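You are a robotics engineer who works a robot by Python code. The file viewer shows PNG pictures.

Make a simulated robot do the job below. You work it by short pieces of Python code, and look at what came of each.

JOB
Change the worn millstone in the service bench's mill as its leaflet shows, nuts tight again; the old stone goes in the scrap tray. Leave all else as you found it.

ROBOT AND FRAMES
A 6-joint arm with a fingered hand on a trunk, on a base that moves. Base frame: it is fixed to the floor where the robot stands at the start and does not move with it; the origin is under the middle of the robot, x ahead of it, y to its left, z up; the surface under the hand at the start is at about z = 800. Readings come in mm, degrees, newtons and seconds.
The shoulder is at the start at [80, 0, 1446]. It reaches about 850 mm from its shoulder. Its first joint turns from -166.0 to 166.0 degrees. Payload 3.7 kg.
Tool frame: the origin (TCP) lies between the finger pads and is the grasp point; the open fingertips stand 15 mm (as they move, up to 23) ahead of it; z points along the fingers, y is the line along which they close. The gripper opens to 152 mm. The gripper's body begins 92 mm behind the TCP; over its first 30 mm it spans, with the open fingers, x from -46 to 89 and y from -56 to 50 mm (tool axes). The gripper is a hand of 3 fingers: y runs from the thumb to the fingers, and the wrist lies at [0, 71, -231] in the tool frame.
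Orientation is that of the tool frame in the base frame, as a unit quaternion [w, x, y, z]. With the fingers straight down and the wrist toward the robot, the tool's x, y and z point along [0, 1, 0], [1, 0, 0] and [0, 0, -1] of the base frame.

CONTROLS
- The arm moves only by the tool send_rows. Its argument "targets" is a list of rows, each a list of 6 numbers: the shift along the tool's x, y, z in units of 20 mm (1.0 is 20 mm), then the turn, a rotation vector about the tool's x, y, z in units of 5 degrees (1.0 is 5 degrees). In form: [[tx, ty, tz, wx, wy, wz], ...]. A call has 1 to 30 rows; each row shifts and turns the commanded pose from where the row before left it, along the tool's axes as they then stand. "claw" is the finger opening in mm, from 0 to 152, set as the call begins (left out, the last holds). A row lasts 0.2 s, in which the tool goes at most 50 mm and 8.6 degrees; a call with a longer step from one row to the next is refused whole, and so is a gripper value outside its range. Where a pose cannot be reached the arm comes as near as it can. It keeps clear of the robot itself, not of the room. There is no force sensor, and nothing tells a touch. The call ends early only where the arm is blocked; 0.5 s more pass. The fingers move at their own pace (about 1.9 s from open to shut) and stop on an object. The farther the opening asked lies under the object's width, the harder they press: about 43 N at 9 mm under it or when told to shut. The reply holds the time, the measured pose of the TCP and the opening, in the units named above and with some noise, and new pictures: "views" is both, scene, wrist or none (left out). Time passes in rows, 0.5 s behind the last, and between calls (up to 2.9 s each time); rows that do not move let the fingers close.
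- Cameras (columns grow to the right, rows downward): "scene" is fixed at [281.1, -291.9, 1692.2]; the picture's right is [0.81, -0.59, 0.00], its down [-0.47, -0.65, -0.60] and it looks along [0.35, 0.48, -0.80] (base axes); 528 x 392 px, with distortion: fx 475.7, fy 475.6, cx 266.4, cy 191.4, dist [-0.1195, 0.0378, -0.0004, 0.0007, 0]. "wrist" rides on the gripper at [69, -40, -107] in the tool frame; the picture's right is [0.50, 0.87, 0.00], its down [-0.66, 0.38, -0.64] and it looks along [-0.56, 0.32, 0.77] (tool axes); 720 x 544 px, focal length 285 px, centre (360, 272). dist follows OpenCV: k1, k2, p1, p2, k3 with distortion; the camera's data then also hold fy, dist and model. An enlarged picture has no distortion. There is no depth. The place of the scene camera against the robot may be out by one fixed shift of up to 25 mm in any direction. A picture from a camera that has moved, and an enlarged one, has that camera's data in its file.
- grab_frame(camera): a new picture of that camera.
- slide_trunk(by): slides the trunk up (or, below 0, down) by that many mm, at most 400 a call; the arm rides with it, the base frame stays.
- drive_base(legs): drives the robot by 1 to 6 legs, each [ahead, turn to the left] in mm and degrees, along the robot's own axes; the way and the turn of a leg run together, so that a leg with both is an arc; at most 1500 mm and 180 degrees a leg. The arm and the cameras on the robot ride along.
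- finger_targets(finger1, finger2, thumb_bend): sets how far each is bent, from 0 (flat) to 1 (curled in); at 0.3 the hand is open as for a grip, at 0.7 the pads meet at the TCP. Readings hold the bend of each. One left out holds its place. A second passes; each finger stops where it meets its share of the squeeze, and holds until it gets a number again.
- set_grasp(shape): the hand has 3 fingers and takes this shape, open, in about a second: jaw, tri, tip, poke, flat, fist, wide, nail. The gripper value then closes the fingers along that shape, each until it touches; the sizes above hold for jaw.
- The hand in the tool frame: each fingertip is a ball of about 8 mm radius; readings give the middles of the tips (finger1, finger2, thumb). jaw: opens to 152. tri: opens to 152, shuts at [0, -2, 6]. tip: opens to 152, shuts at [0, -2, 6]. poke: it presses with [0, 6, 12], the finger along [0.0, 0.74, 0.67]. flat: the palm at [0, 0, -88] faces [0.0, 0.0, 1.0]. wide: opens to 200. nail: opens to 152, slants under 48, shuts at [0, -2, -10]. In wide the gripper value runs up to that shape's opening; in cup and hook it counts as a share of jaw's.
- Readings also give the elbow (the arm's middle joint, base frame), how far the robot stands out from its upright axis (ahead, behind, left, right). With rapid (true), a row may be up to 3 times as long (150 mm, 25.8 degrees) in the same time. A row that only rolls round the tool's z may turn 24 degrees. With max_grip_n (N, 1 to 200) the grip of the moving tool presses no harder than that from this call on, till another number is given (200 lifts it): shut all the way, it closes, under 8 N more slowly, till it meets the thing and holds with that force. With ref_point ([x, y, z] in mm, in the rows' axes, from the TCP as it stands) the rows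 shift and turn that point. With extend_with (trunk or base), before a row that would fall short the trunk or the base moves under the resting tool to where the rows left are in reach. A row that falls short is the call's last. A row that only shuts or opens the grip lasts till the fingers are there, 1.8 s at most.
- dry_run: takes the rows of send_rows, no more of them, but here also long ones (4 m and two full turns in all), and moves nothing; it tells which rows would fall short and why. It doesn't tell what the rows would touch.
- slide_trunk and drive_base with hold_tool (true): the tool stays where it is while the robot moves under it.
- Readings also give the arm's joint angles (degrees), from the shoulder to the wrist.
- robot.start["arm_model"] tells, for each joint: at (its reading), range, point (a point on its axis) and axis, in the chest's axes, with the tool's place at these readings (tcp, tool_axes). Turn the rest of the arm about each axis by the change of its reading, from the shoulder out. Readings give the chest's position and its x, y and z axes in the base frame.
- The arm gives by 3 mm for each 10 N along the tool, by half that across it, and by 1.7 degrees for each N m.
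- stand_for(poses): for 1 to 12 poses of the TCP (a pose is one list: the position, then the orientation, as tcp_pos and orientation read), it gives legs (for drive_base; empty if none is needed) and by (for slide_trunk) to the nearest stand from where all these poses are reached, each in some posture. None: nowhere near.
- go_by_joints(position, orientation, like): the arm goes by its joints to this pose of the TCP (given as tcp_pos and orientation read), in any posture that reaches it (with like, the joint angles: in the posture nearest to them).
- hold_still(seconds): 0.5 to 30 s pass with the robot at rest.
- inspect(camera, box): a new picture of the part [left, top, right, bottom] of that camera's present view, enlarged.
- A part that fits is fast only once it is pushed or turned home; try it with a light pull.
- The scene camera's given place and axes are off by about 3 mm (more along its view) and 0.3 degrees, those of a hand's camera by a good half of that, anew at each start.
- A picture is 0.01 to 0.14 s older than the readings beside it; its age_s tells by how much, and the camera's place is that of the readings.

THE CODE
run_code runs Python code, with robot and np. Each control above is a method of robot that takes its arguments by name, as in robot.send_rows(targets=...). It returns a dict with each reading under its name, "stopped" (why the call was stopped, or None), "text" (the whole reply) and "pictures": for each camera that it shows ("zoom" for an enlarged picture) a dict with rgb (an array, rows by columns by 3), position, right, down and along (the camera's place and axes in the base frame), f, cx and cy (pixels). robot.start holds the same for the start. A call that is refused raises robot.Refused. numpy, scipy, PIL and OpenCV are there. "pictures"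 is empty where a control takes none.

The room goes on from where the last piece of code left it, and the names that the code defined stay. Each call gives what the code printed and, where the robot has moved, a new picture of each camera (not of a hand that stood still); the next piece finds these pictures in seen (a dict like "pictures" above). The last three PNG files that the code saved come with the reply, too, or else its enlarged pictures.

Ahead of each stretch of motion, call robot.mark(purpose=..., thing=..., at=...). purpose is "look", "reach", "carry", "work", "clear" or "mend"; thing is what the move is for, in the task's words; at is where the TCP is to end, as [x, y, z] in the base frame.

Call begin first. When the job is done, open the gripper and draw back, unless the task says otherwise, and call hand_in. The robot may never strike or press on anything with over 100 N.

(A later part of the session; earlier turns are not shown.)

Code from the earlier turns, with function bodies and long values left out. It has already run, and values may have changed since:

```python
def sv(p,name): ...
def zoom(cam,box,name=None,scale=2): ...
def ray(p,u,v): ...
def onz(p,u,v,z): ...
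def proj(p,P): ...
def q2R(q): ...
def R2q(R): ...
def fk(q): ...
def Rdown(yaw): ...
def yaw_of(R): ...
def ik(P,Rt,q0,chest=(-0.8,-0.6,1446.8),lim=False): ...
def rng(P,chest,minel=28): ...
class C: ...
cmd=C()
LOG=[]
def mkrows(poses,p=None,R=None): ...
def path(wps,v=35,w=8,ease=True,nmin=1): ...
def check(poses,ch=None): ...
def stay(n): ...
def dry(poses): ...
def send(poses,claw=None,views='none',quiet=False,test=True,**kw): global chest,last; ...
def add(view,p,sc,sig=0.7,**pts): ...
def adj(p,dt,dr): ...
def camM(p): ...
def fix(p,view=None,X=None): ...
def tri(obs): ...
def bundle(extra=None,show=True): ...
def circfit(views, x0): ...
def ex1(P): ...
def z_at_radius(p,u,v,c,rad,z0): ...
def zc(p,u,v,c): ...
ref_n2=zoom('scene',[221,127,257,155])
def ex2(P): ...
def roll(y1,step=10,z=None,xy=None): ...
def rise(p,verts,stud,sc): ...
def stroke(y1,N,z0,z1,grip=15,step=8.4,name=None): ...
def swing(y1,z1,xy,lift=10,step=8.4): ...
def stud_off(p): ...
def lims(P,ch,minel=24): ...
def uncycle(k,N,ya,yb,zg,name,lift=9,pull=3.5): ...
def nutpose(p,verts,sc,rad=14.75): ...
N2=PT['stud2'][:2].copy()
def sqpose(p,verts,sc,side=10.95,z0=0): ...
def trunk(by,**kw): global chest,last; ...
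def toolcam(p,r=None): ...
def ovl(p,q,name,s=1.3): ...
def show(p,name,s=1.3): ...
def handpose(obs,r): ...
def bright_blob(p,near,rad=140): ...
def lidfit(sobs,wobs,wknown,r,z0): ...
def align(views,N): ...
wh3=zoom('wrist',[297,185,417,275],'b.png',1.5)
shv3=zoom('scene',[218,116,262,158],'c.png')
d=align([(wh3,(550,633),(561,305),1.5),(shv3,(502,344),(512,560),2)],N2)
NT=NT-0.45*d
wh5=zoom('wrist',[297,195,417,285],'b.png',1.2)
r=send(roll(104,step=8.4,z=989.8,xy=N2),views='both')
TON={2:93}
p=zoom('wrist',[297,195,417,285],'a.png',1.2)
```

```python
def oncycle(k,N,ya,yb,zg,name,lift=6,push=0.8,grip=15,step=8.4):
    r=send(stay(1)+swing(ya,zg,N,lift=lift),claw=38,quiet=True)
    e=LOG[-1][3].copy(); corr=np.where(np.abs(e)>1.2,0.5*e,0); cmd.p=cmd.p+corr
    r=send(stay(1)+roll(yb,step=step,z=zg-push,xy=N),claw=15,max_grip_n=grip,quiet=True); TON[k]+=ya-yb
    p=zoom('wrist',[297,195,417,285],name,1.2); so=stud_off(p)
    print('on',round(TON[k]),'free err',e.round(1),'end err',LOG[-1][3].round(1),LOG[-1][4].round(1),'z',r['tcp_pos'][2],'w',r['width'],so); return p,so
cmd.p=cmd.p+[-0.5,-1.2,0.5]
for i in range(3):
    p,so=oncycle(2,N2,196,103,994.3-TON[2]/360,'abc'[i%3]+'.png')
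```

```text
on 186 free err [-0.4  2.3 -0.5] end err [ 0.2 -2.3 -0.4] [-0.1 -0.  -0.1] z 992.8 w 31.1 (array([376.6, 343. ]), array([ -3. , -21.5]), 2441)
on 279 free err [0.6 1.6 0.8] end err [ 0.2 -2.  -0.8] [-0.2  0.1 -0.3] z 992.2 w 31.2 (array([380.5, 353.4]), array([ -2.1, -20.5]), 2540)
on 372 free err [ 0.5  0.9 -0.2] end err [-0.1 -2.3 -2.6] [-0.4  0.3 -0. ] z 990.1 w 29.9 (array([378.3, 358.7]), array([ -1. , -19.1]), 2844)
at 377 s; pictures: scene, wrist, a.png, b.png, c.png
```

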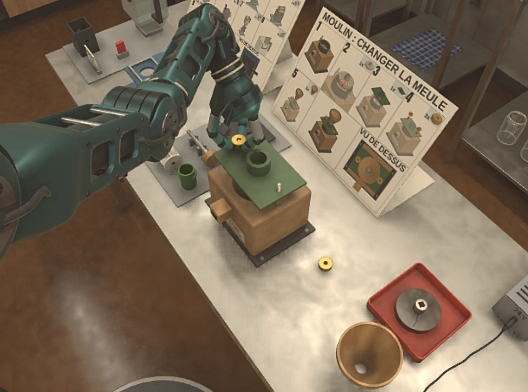

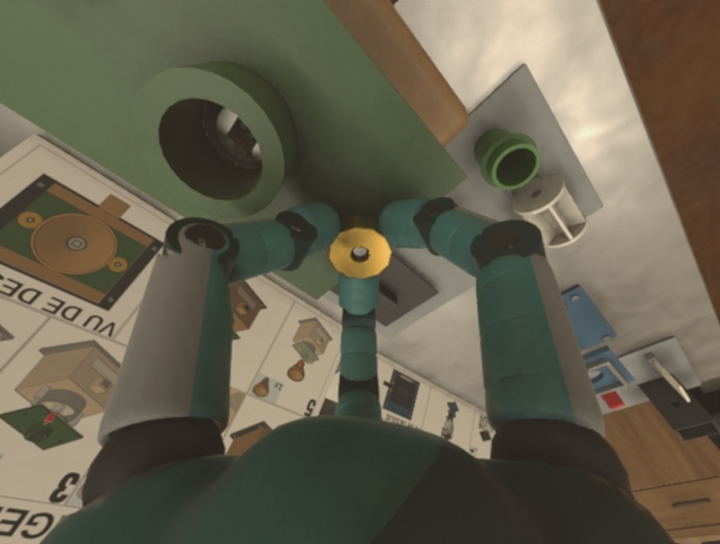

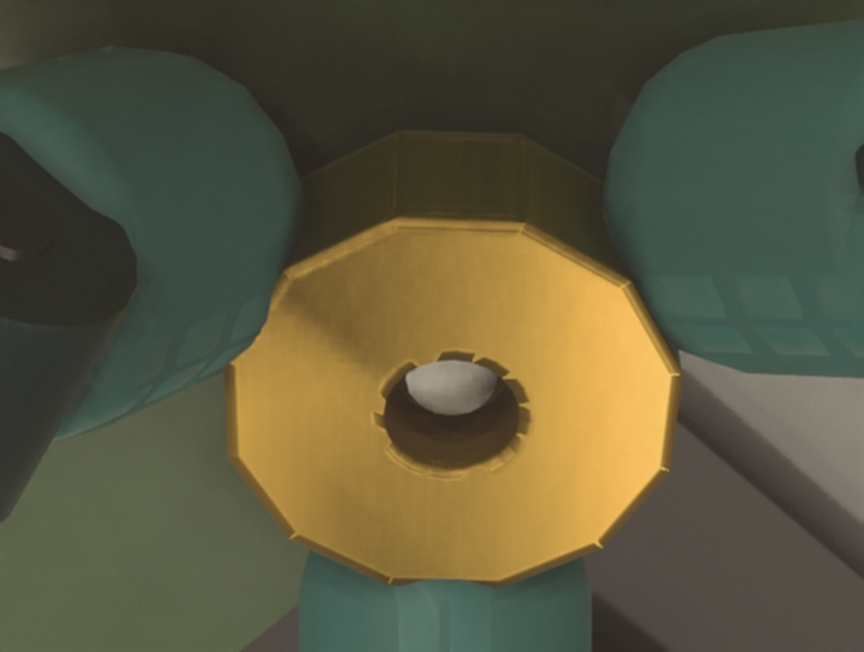

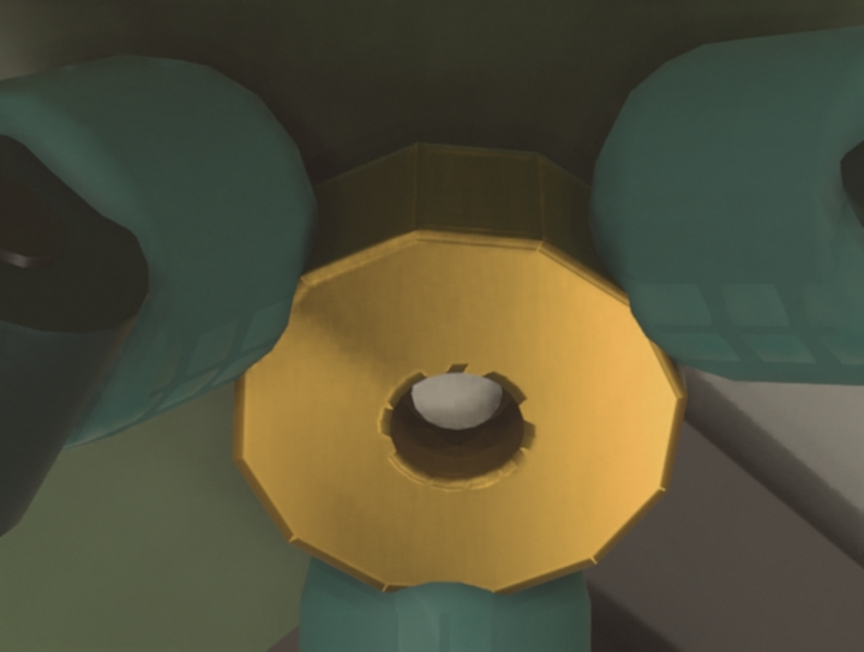

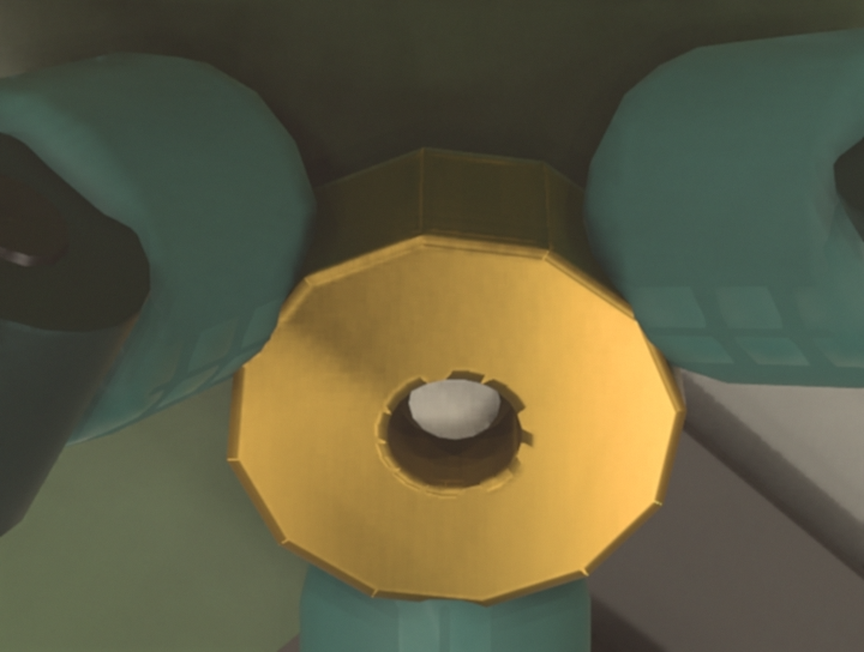

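```python
def oncycle(k,N,ya,yb,zg,name,lift=6,push=0.8,grip=15,step=8.4):
    e0=LOG[-1][3].copy()
    r=send(stay(1)+swing(ya,zg,N,lift=lift),claw=38,quiet=True)
    e=LOG[-1][3].copy(); m=(e+e0)/2
    cmd.p=cmd.p+[*np.where(np.abs(m[:2])>1,0.4*m[:2],0),0.5*e[2] if abs(e[2])>1.2 else 0]
    r=send(stay(1)+roll(yb,step=step,z=zg-push,xy=N),claw=15,max_grip_n=grip,quiet=True); TON[k]+=ya-yb
    p=zoom('wrist',[297,195,417,285],name,1.2); so=stud_off(p)
    print('on',round(TON[k]),'free err',e.round(1),'end err',LOG[-1][3].round(1),LOG[-1][4].round(1),'z',r['tcp_pos'][2],'w',r['width'],so); return p,so
for i in range(10):
    p,so=oncycle(2,N2,195.5-0.15*i,103+0.15*i,994.8-TON[2]/360,'abc'[i%3]+'.png',push=0.3)
    if so is None or so[1] is None or so[1][1]>0 or abs(LOG[-1][4][2])>0.8: print('check'); break
```

```text
on 464 free err [1.2 0.4 0.7] end err [-0.4 -2.6 -2.6] [-0.5 -0.1  0.1] z 990.9 w 29.8 (array([383.8, 359. ]), array([ -1.6, -17.5]), 3043)
on 557 free err [ 1.  -0.2  0.9] end err [-1.3 -2.5 -2.9] [-0.3  0.2 -0.1] z 990.3 w 25.0 (array([382.9, 348.5]), array([ -1.1, -16.4]), 3235)
on 649 free err [1.1 0.1 0.7] end err [-0.6 -1.8 -1.9] [-0.6 -0.1  0.3] z 991.1 w 28.2 (array([377.8, 348. ]), array([ -0.5, -15.3]), 3350)
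on 740 free err [ 0.7  1.2 -0.2] end err [ 0.4 -2.7 -2.1] [-0.4  0.3  0.1] z 990.6 w 28.1 (array([379.5, 348.2]), array([  0. , -13.5]), 3532)
on 832 free err [-0.6  1.   0.6] end err [ 0.2 -3.2 -1.2] [-0.3  0.3 -0.2] z 991.2 w 27.2 (array([377. , 338.3]), array([ -0.7, -11.2]), 3630)
on 922 free err [-0.5  0.1  2.1] end err [-1.4 -2.6  0.5] [-0.1  0.1  0.1] z 992.7 w 27.4 (array([374.3, 337.9]), array([-0.8, -9.6]), 3629)
on 1013 free err [0.9 1.1 0.4] end err [ 0.1 -1.  -0. ] [-0.4  0.4 -0. ] z 991.9 w 27.8 (array([379.1, 334.6]), array([-0.4, -7.7]), 3679)
on 1104 free err [-0.5  1.1  0.4] end err [-1.3 -2.9 -1.9] [-0.5  0.2 -0.2] z 989.8 w 28.4 (array([379.5, 346.5]), array([-0.2, -5.2]), 3679)
on 1194 free err [-0.   0.3  1.1] end err [-0.8 -2.6 -0.6] [-0.3  0.2  0.2] z 990.8 w 28.3 (array([377. , 336.9]), array([-0.7, -2.4]), 3698)
on 1284 free err [-0.5  0.7  2.6] end err [-1.3 -3.3  0.7] [-0.2  0.1 -0.1] z 991.9 w 27.3 (array([378.6, 332.1]), array([-1.2, -0.9]), 3642)
at 450 s; pictures: scene, wrist, b.png, c.png, a.png
```

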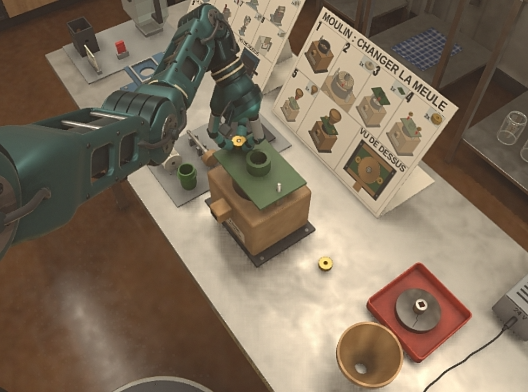

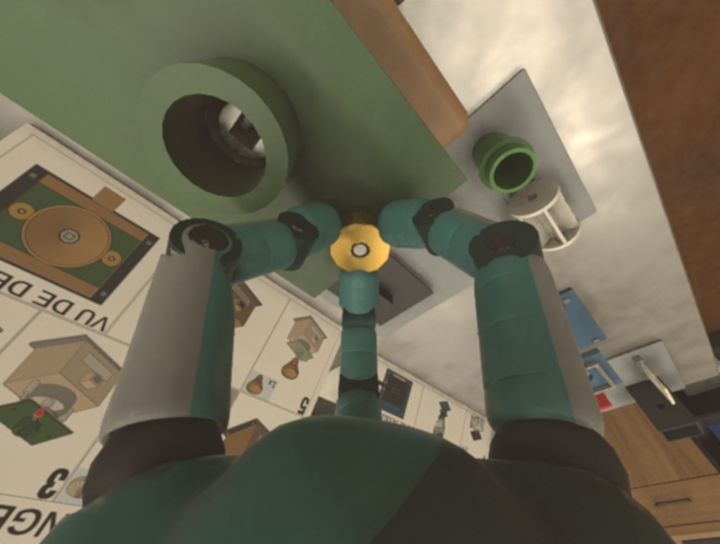

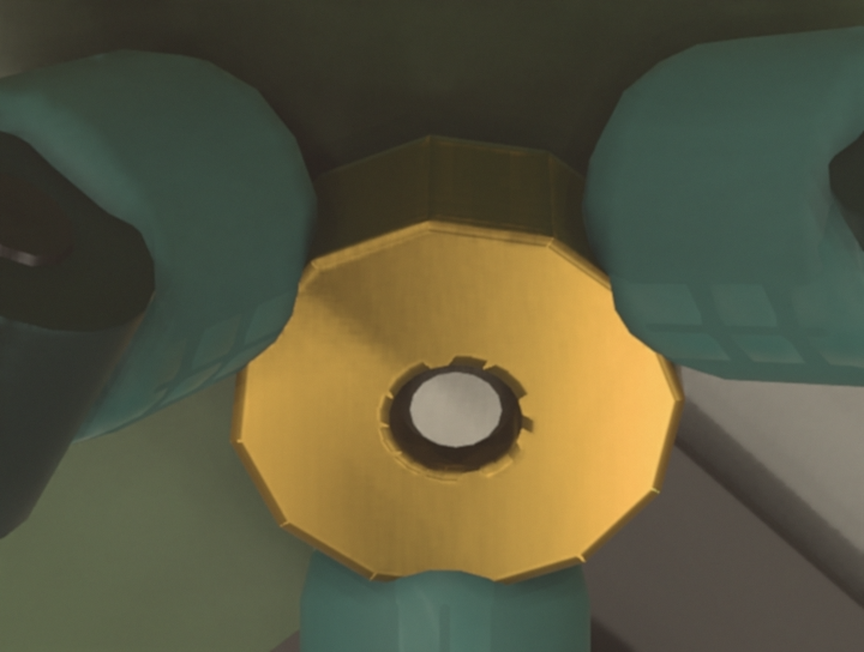

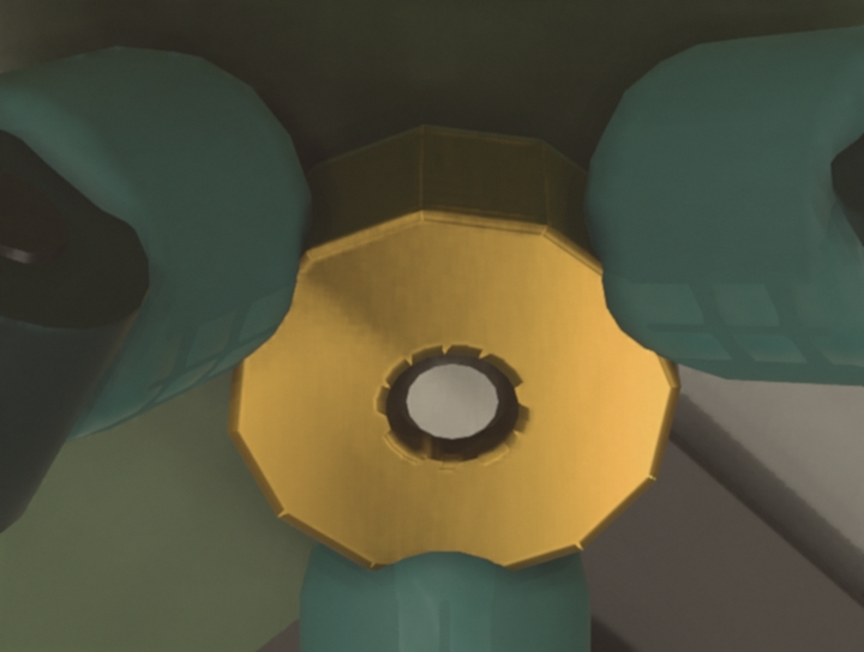

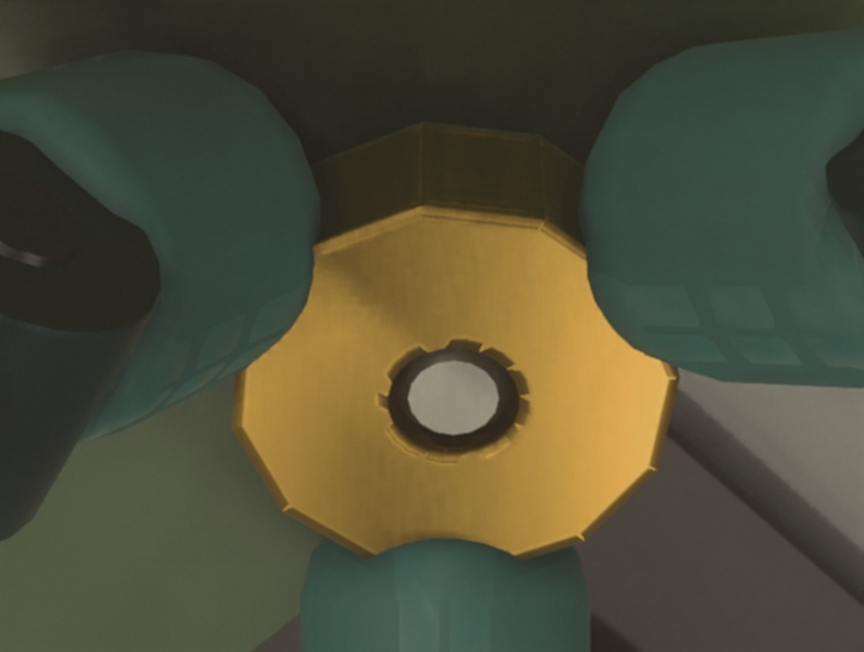

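```python
p,so=oncycle(2,N2,194,104,990.7,'a.png',push=0.3)
r=send(stay(1)+swing(194,990.5,N2,lift=6),claw=38)
r=send(stay(1),claw=15,max_grip_n=40); pa=zoom('wrist',[297,195,417,285],'b.png',1.2); print(stud_off(pa))
r=send(roll(134,step=6)); pb=zoom('wrist',[297,195,417,285],'c.png',1.2); print(stud_off(pb)); TON[2]+=60
```

```text
on 1374 free err [0.1 0.2 1.3] end err [-0.6 -1.4 -0.6] [-0.3  0.3  0. ] z 989.8 w 27.8 (array([376.7, 339.4]), array([-0.3,  0.9]), 3785)
t 461.1 tcp [622.8, 282.7, 991.2] yaw -165.9 err [-0.4  0.8  0.7] [-0.4 -0.1  0.1] w 37.7 q [-36.5, 28.0, 0.0, 83.0, -15.0, -73.8, -158.4] chest z 1446.6 stopped None
t 462.3 tcp [625.0, 280.1, 989.4] yaw -166.2 err [ 1.8 -1.8 -1.1] [-0.6  0.2 -0.2] w 30.5 q [-36.4, 27.9, 0.0, 82.6, -15.4, -73.7, -158.1] chest z 1445.7 stopped None
(array([379.5, 357.3]), array([0.5, 0.9]), 3786)
t 465.0 tcp [623.0, 279.4, 987.9] yaw 134.0 err [-0.2 -2.5 -2.6] [-0.1  0.6  0. ] w 31.1 q [-41.0, 38.8, 0.0, 62.3, -40.1, -97.0, -99.8] chest z 1445.9 stopped None
(array([383.9, 358.8]), array([-0.9,  0.5]), 4033)
at 465 s; pictures: scene, wrist, a.png, b.png, c.png
```

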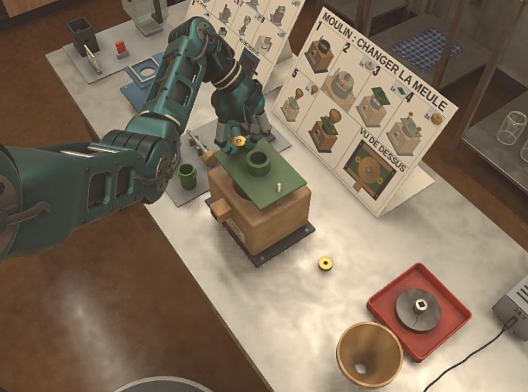

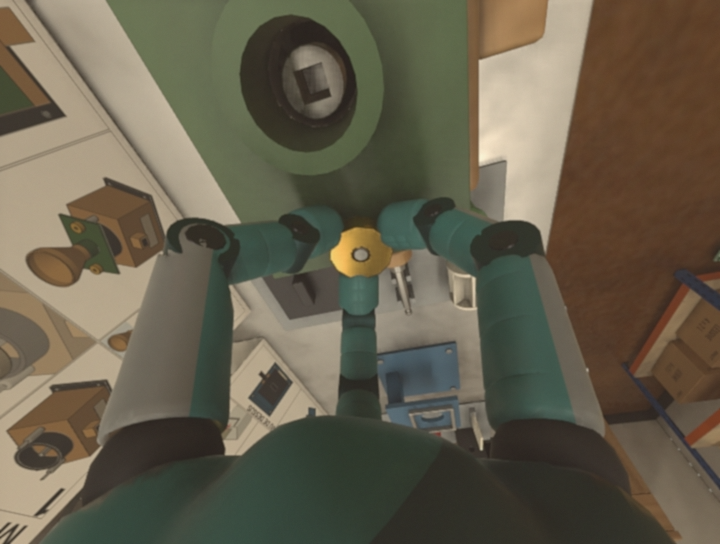

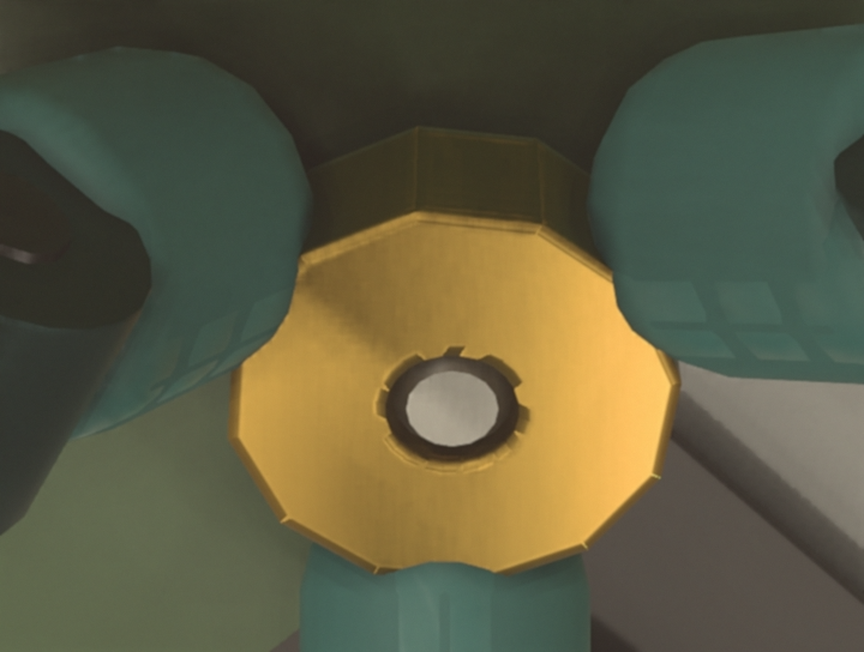

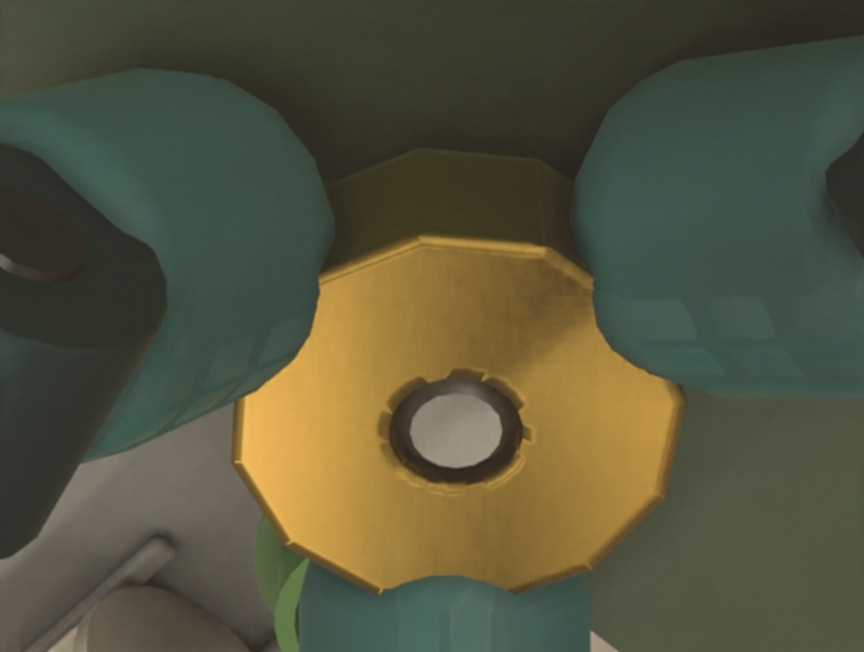

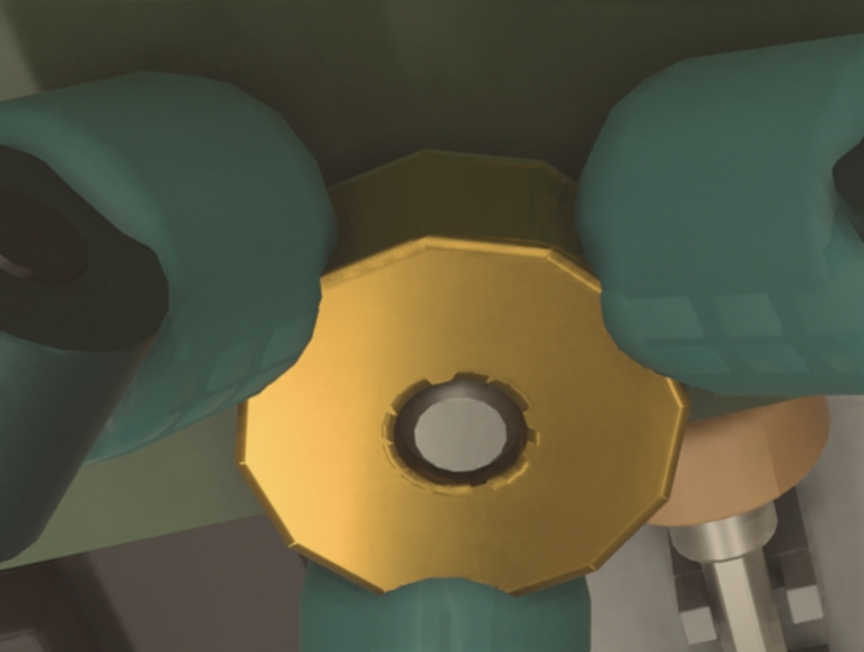

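```python
r=send(roll(106,step=4)); pc_=zoom('wrist',[297,195,417,285],'c.png',1.2); print(stud_off(pc_),r['fingertips']); TON[2]+=28
s_=zoom('scene',[221,127,257,155],'a.png'); ovl(ref_n2,s_,'b.png',2)
```

```text
t 467.1 tcp [623.0, 278.9, 987.4] yaw 106.0 err [-0.2 -3.  -3.1] [-0.4  0.3 -0. ] w 31.1 q [-40.5, 47.6, 0.0, 44.9, -38.1, -107.9, -72.7] chest z 1446.0 stopped None
(array([380.1, 358.1]), array([-0.1,  2.8]), 3852) [[15.8, 9.0, 3.7], [-17.1, 10.3, 3.4], [0.0, -17.2, 3.2]]
at 467 s; pictures: scene, wrist, c.png, a.png, b.png
```

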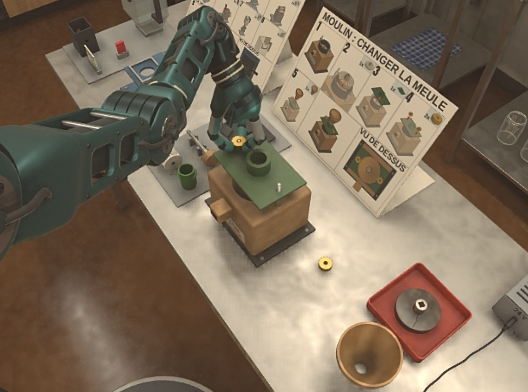

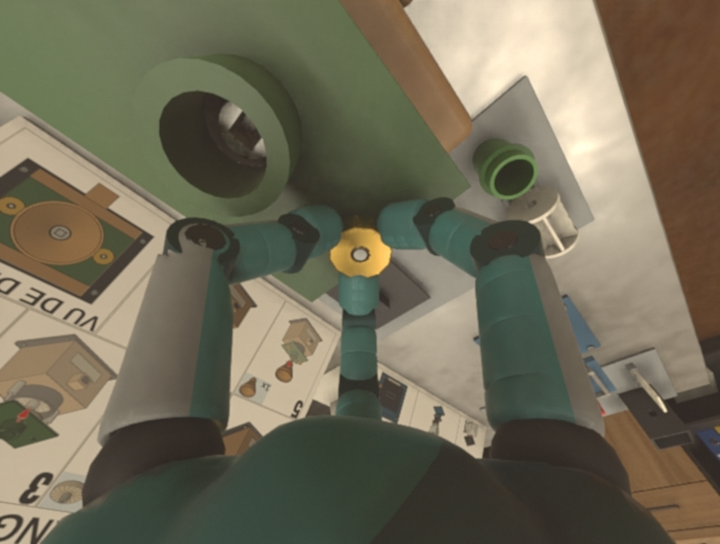

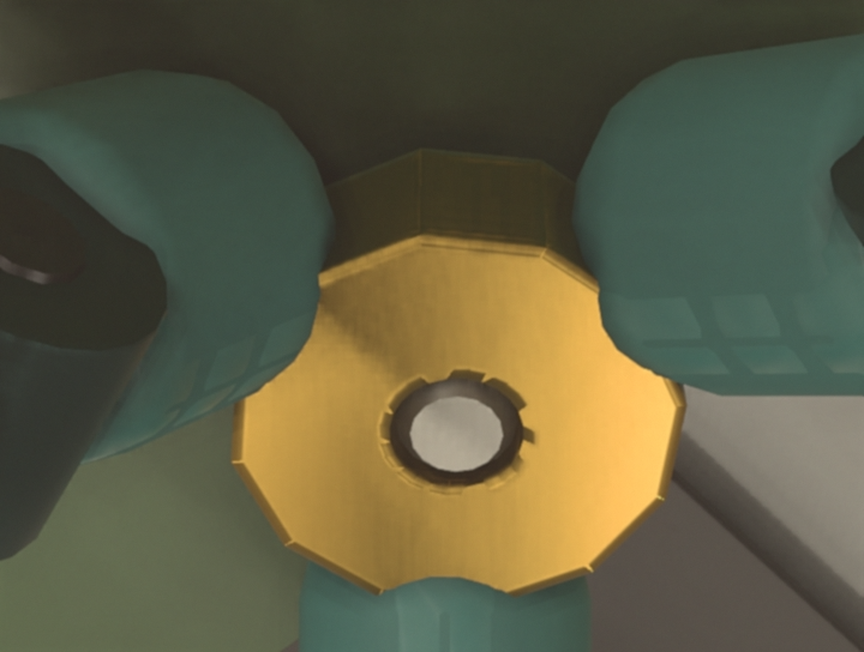

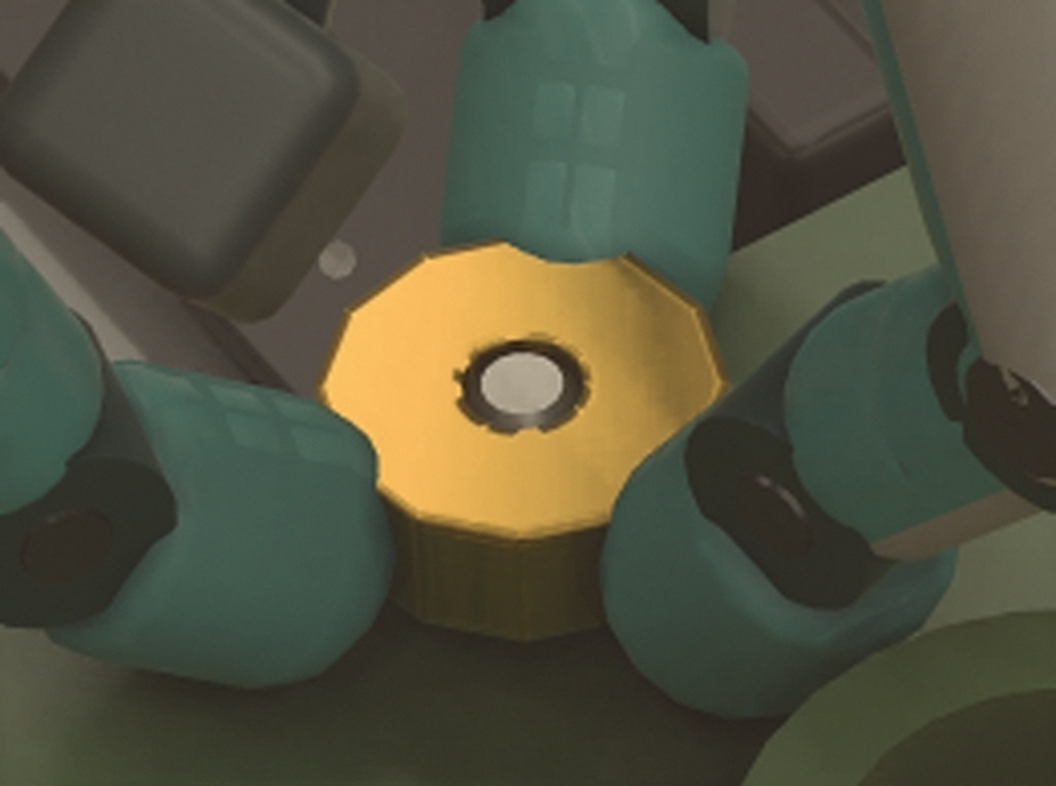

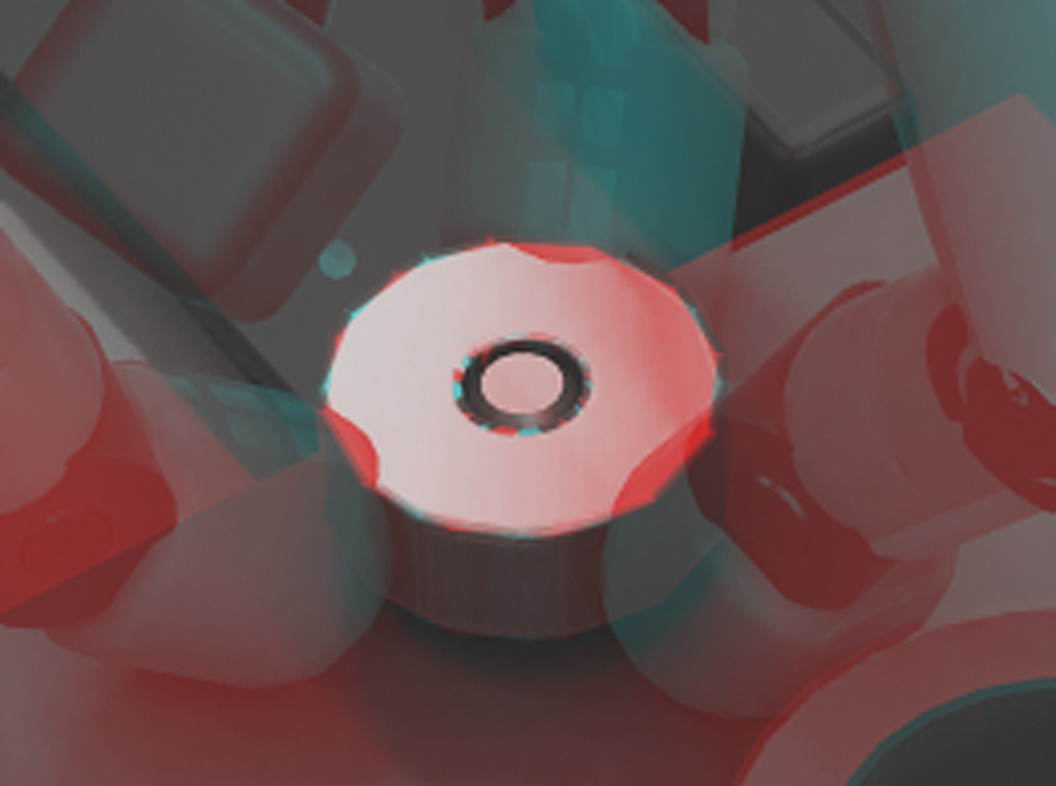

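```python
r=send(stay(1)+swing(166,991,N2+[0,-0.8],lift=4),claw=38)
r=send(stay(1),claw=15,max_grip_n=40); pa=zoom('wrist',[297,195,417,285],'a.png',1.2); print(stud_off(pa))
r=send(roll(136,step=4)); pb=zoom('wrist',[297,195,417,285],'b.png',1.2); print(stud_off(pb),r['fingertips']); TON[2]+=30
```

```text
t 470.0 tcp [624.1, 280.4, 992.0] yaw 165.9 err [ 0.9 -0.7  1. ] [-0.5  0.2 -0.1] w 36.7 q [-39.6, 31.7, 0.0, 76.3, -31.8, -83.1, -129.7] chest z 1446.2 stopped None
t 471.4 tcp [625.9, 279.3, 988.6] yaw 165.9 err [ 2.7 -1.8 -2.4] [-0.5  0.3 -0.1] w 30.1 q [-39.7, 31.6, 0.0, 76.2, -31.8, -83.1, -129.5] chest z 1446.5 stopped None
(array([390.9, 344.3]), array([1.4, 1.6]), 3967)
t 473.5 tcp [624.4, 278.0, 989.7] yaw 136.3 err [ 1.2 -3.1 -1.3] [-0.   0.4  0.3] w 30.1 q [-41.0, 37.9, 0.0, 64.5, -40.0, -96.4, -102.1] chest z 1446.5 stopped None
(array([388. , 348.6]), array([-0.9,  1.8]), 4020) [[16.3, 9.2, 3.4], [-17.5, 10.1, 3.5], [0.5, -16.9, 3.8]]
at 473 s; pictures: scene, wrist, a.png, b.png
```

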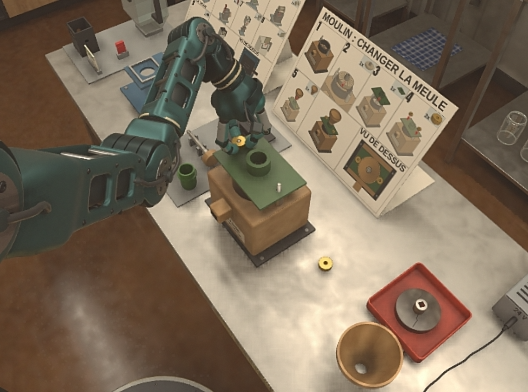

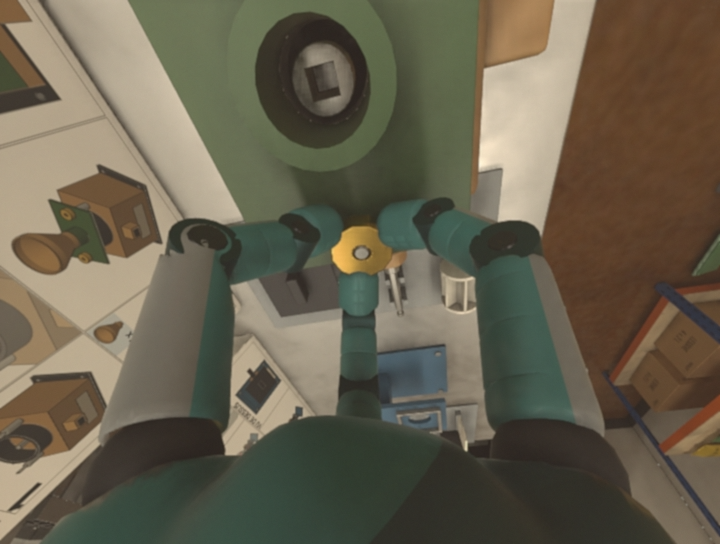

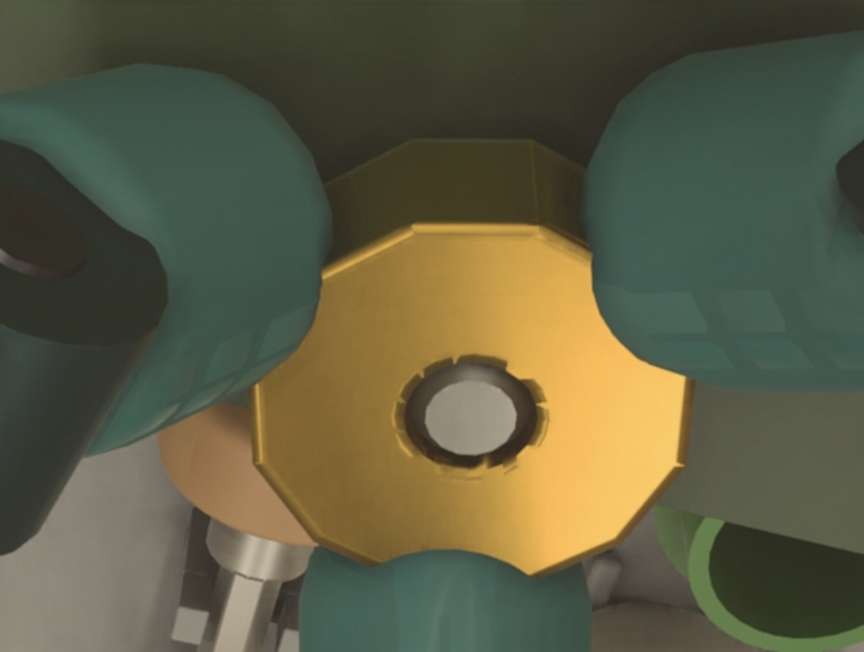

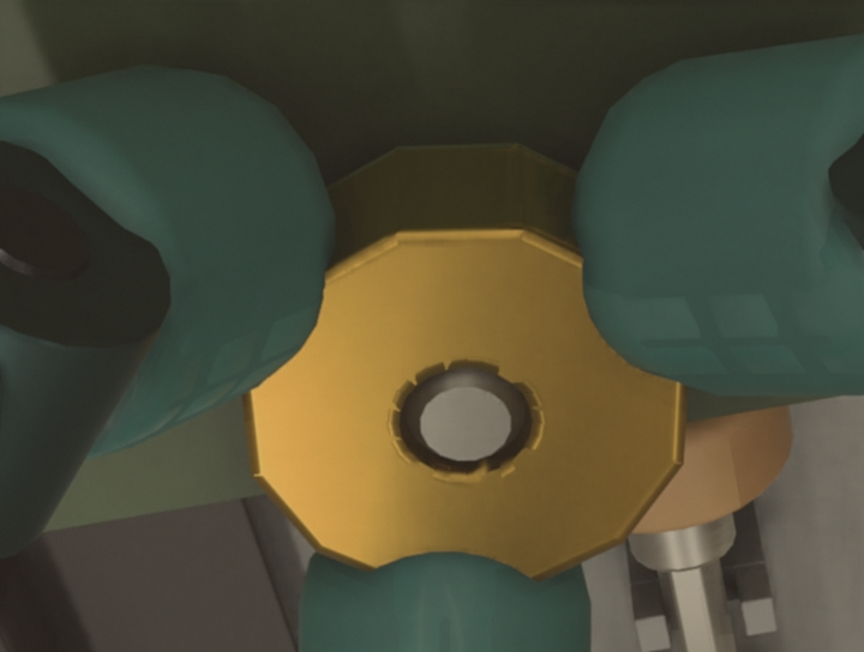

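```python
r=send(roll(124,step=3)); pc_=zoom('wrist',[297,195,417,285],'a.png',1.2); print(stud_off(pc_),r['fingertips'])
```

```text
t 474.7 tcp [622.7, 278.9, 989.8] yaw 124.1 err [-0.5 -2.2 -1.2] [-0.3  0.6  0.1] w 30.0 q [-41.1, 41.5, 0.0, 57.5, -40.7, -101.8, -91.0] chest z 1445.1 stopped None
(array([385.8, 349.4]), array([-1.1,  1.7]), 4040) [[16.3, 9.2, 3.4], [-17.9, 9.6, 4.0], [0.5, -16.9, 3.8]]
at 475 s; pictures: scene, wrist, a.png
```

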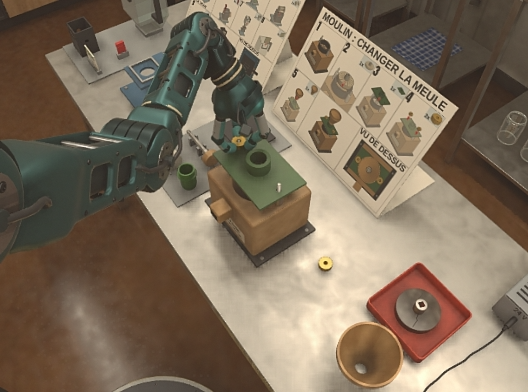

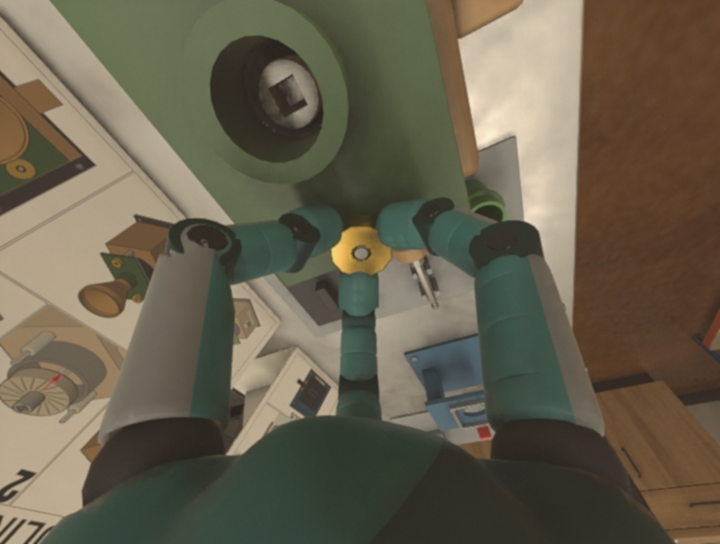

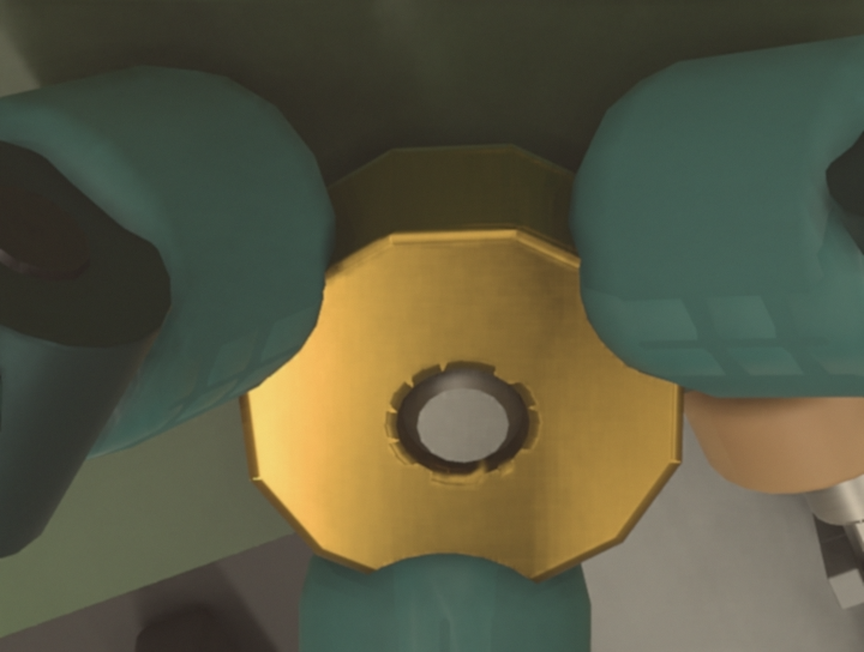

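```python
TON[2]+=12
r=send(roll(106,step=3)); pd_=zoom('wrist',[297,195,417,285],'a.png',1.2); print(stud_off(pd_),r['fingertips']); TON[2]+=18
s_=zoom('scene',[221,127,257,155],'b.png')
```

```text
t 476.5 tcp [623.2, 278.6, 988.5] yaw 106.2 err [-0.  -2.5 -2.5] [-0.2  0.4  0.2] w 30.0 q [-40.4, 47.0, 0.0, 46.5, -38.0, -108.5, -73.5] chest z 1445.1 stopped None
(array([383.7, 349.6]), array([-0.2,  4.2]), 3769) [[16.3, 9.2, 3.4], [-17.9, 9.6, 4.0], [0.5, -16.9, 3.8]]
at 476 s; pictures: scene, wrist, a.png, b.png
```

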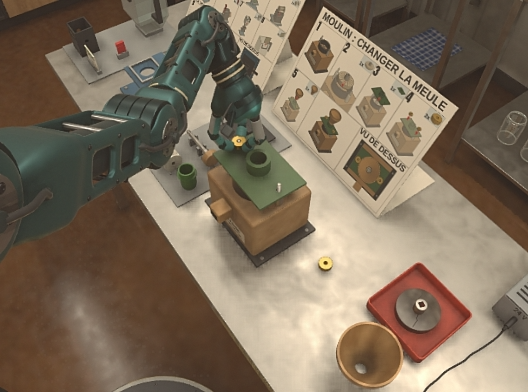

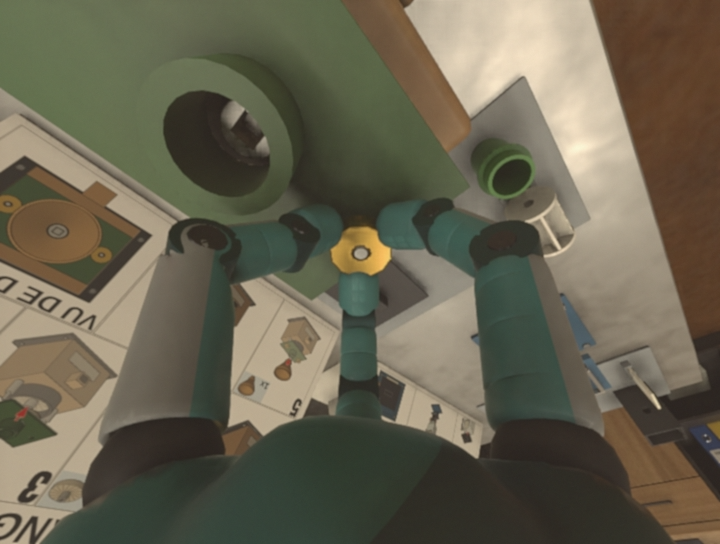

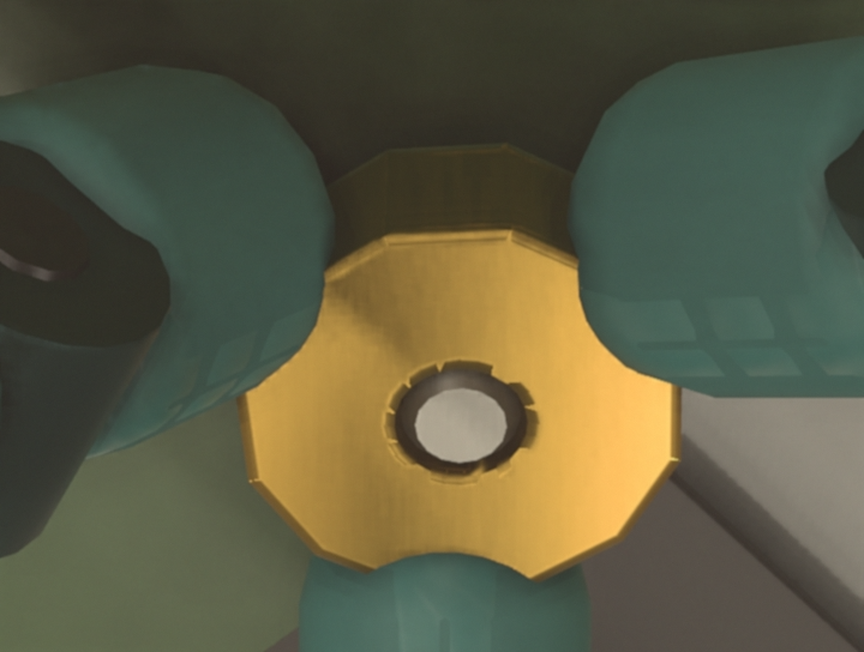

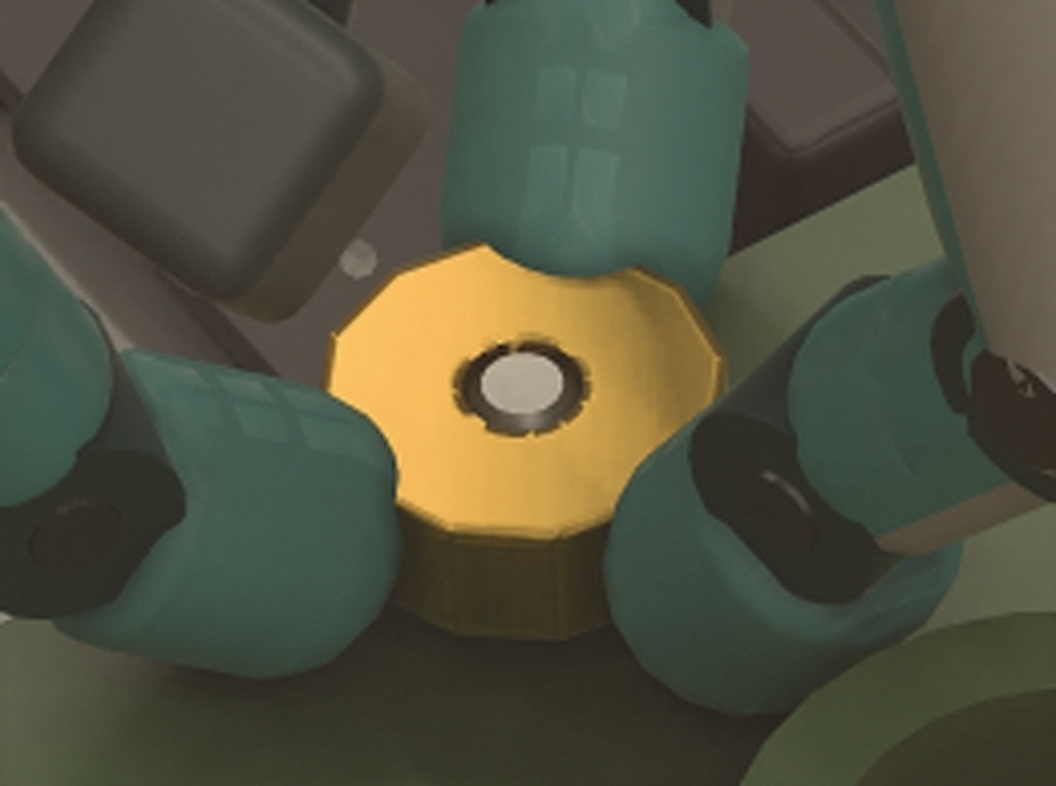

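```python
robot.mark(purpose='clear',thing='far nut',at=[*N2,1025])
r=send(stay(1),claw=39)
sn1=zoom('scene',[305,248,345,278],'b.png')
P1=np.array([657.3,27.7])
ps=[(np.array([*cmd.p[:2],z]),Rdown(y)) for z,y in ((998,106),(1012,108))]
c0=(cmd.p.copy(),cmd.R.copy()); cmd.p,cmd.R=ps[-1]
ps+=path([(625,245,1034,116),(638,105,1030,138),(654,38,965,150),(*P1,880,153),(*P1,838,153)],v=38); cmd.p,cmd.R=c0
print([(o[2][2],o[2][4]) for o in check(ps)])
robot.mark(purpose='reach',thing='near nut',at=[*P1,816])
r=send(ps,claw=44,views='both')
wt=zoom('wrist',[280,150,440,300],'a.png',1.5); s_=zoom('scene',[221,127,257,155],'c.png')
```

```text
t 478.2 tcp [623.4, 280.2, 990.6] yaw 105.7 err [ 0.2 -0.9 -0.4] [ 0.1  0.4 -0.3] w 39.1 q [-40.2, 47.4, 0.0, 46.2, -37.9, -108.5, -73.2] chest z 1445.5 stopped None
[(np.float64(48.0), np.float64(-110.0)), (np.float64(52.0), np.float64(-111.0)), (np.float64(62.0), np.float64(-113.0)), (np.float64(74.0), np.float64(-111.0)), (np.float64(83.0), np.float64(-108.0)), (np.float64(90.0), np.float64(-105.0)), (np.float64(95.0), np.float64(-101.0)), (np.float64(97.0), np.float64(-95.0)), (np.float64(95.0), np.float64(-87.0)), (np.float64(91.0), np.float64(-79.0)), (np.float64(84.0), np.float64(-71.0)), (np.float64(77.0), np.float64(-63.0)), (np.float64(67.0), np.float64(-55.0)), (np.float64(63.0), np.float64(-52.0))]
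t 481.5 tcp [657.4, 26.5, 836.4] yaw 152.7 err [ 0.1 -1.2 -1.6] [-0.2  0.1 -0.3] w 45.0 q [-8.5, 20.1, 0.0, 62.0, -28.9, -51.7, -132.4] chest z 1445.5 stopped None
at 481 s; pictures: scene, wrist, b.png, a.png, c.png
```

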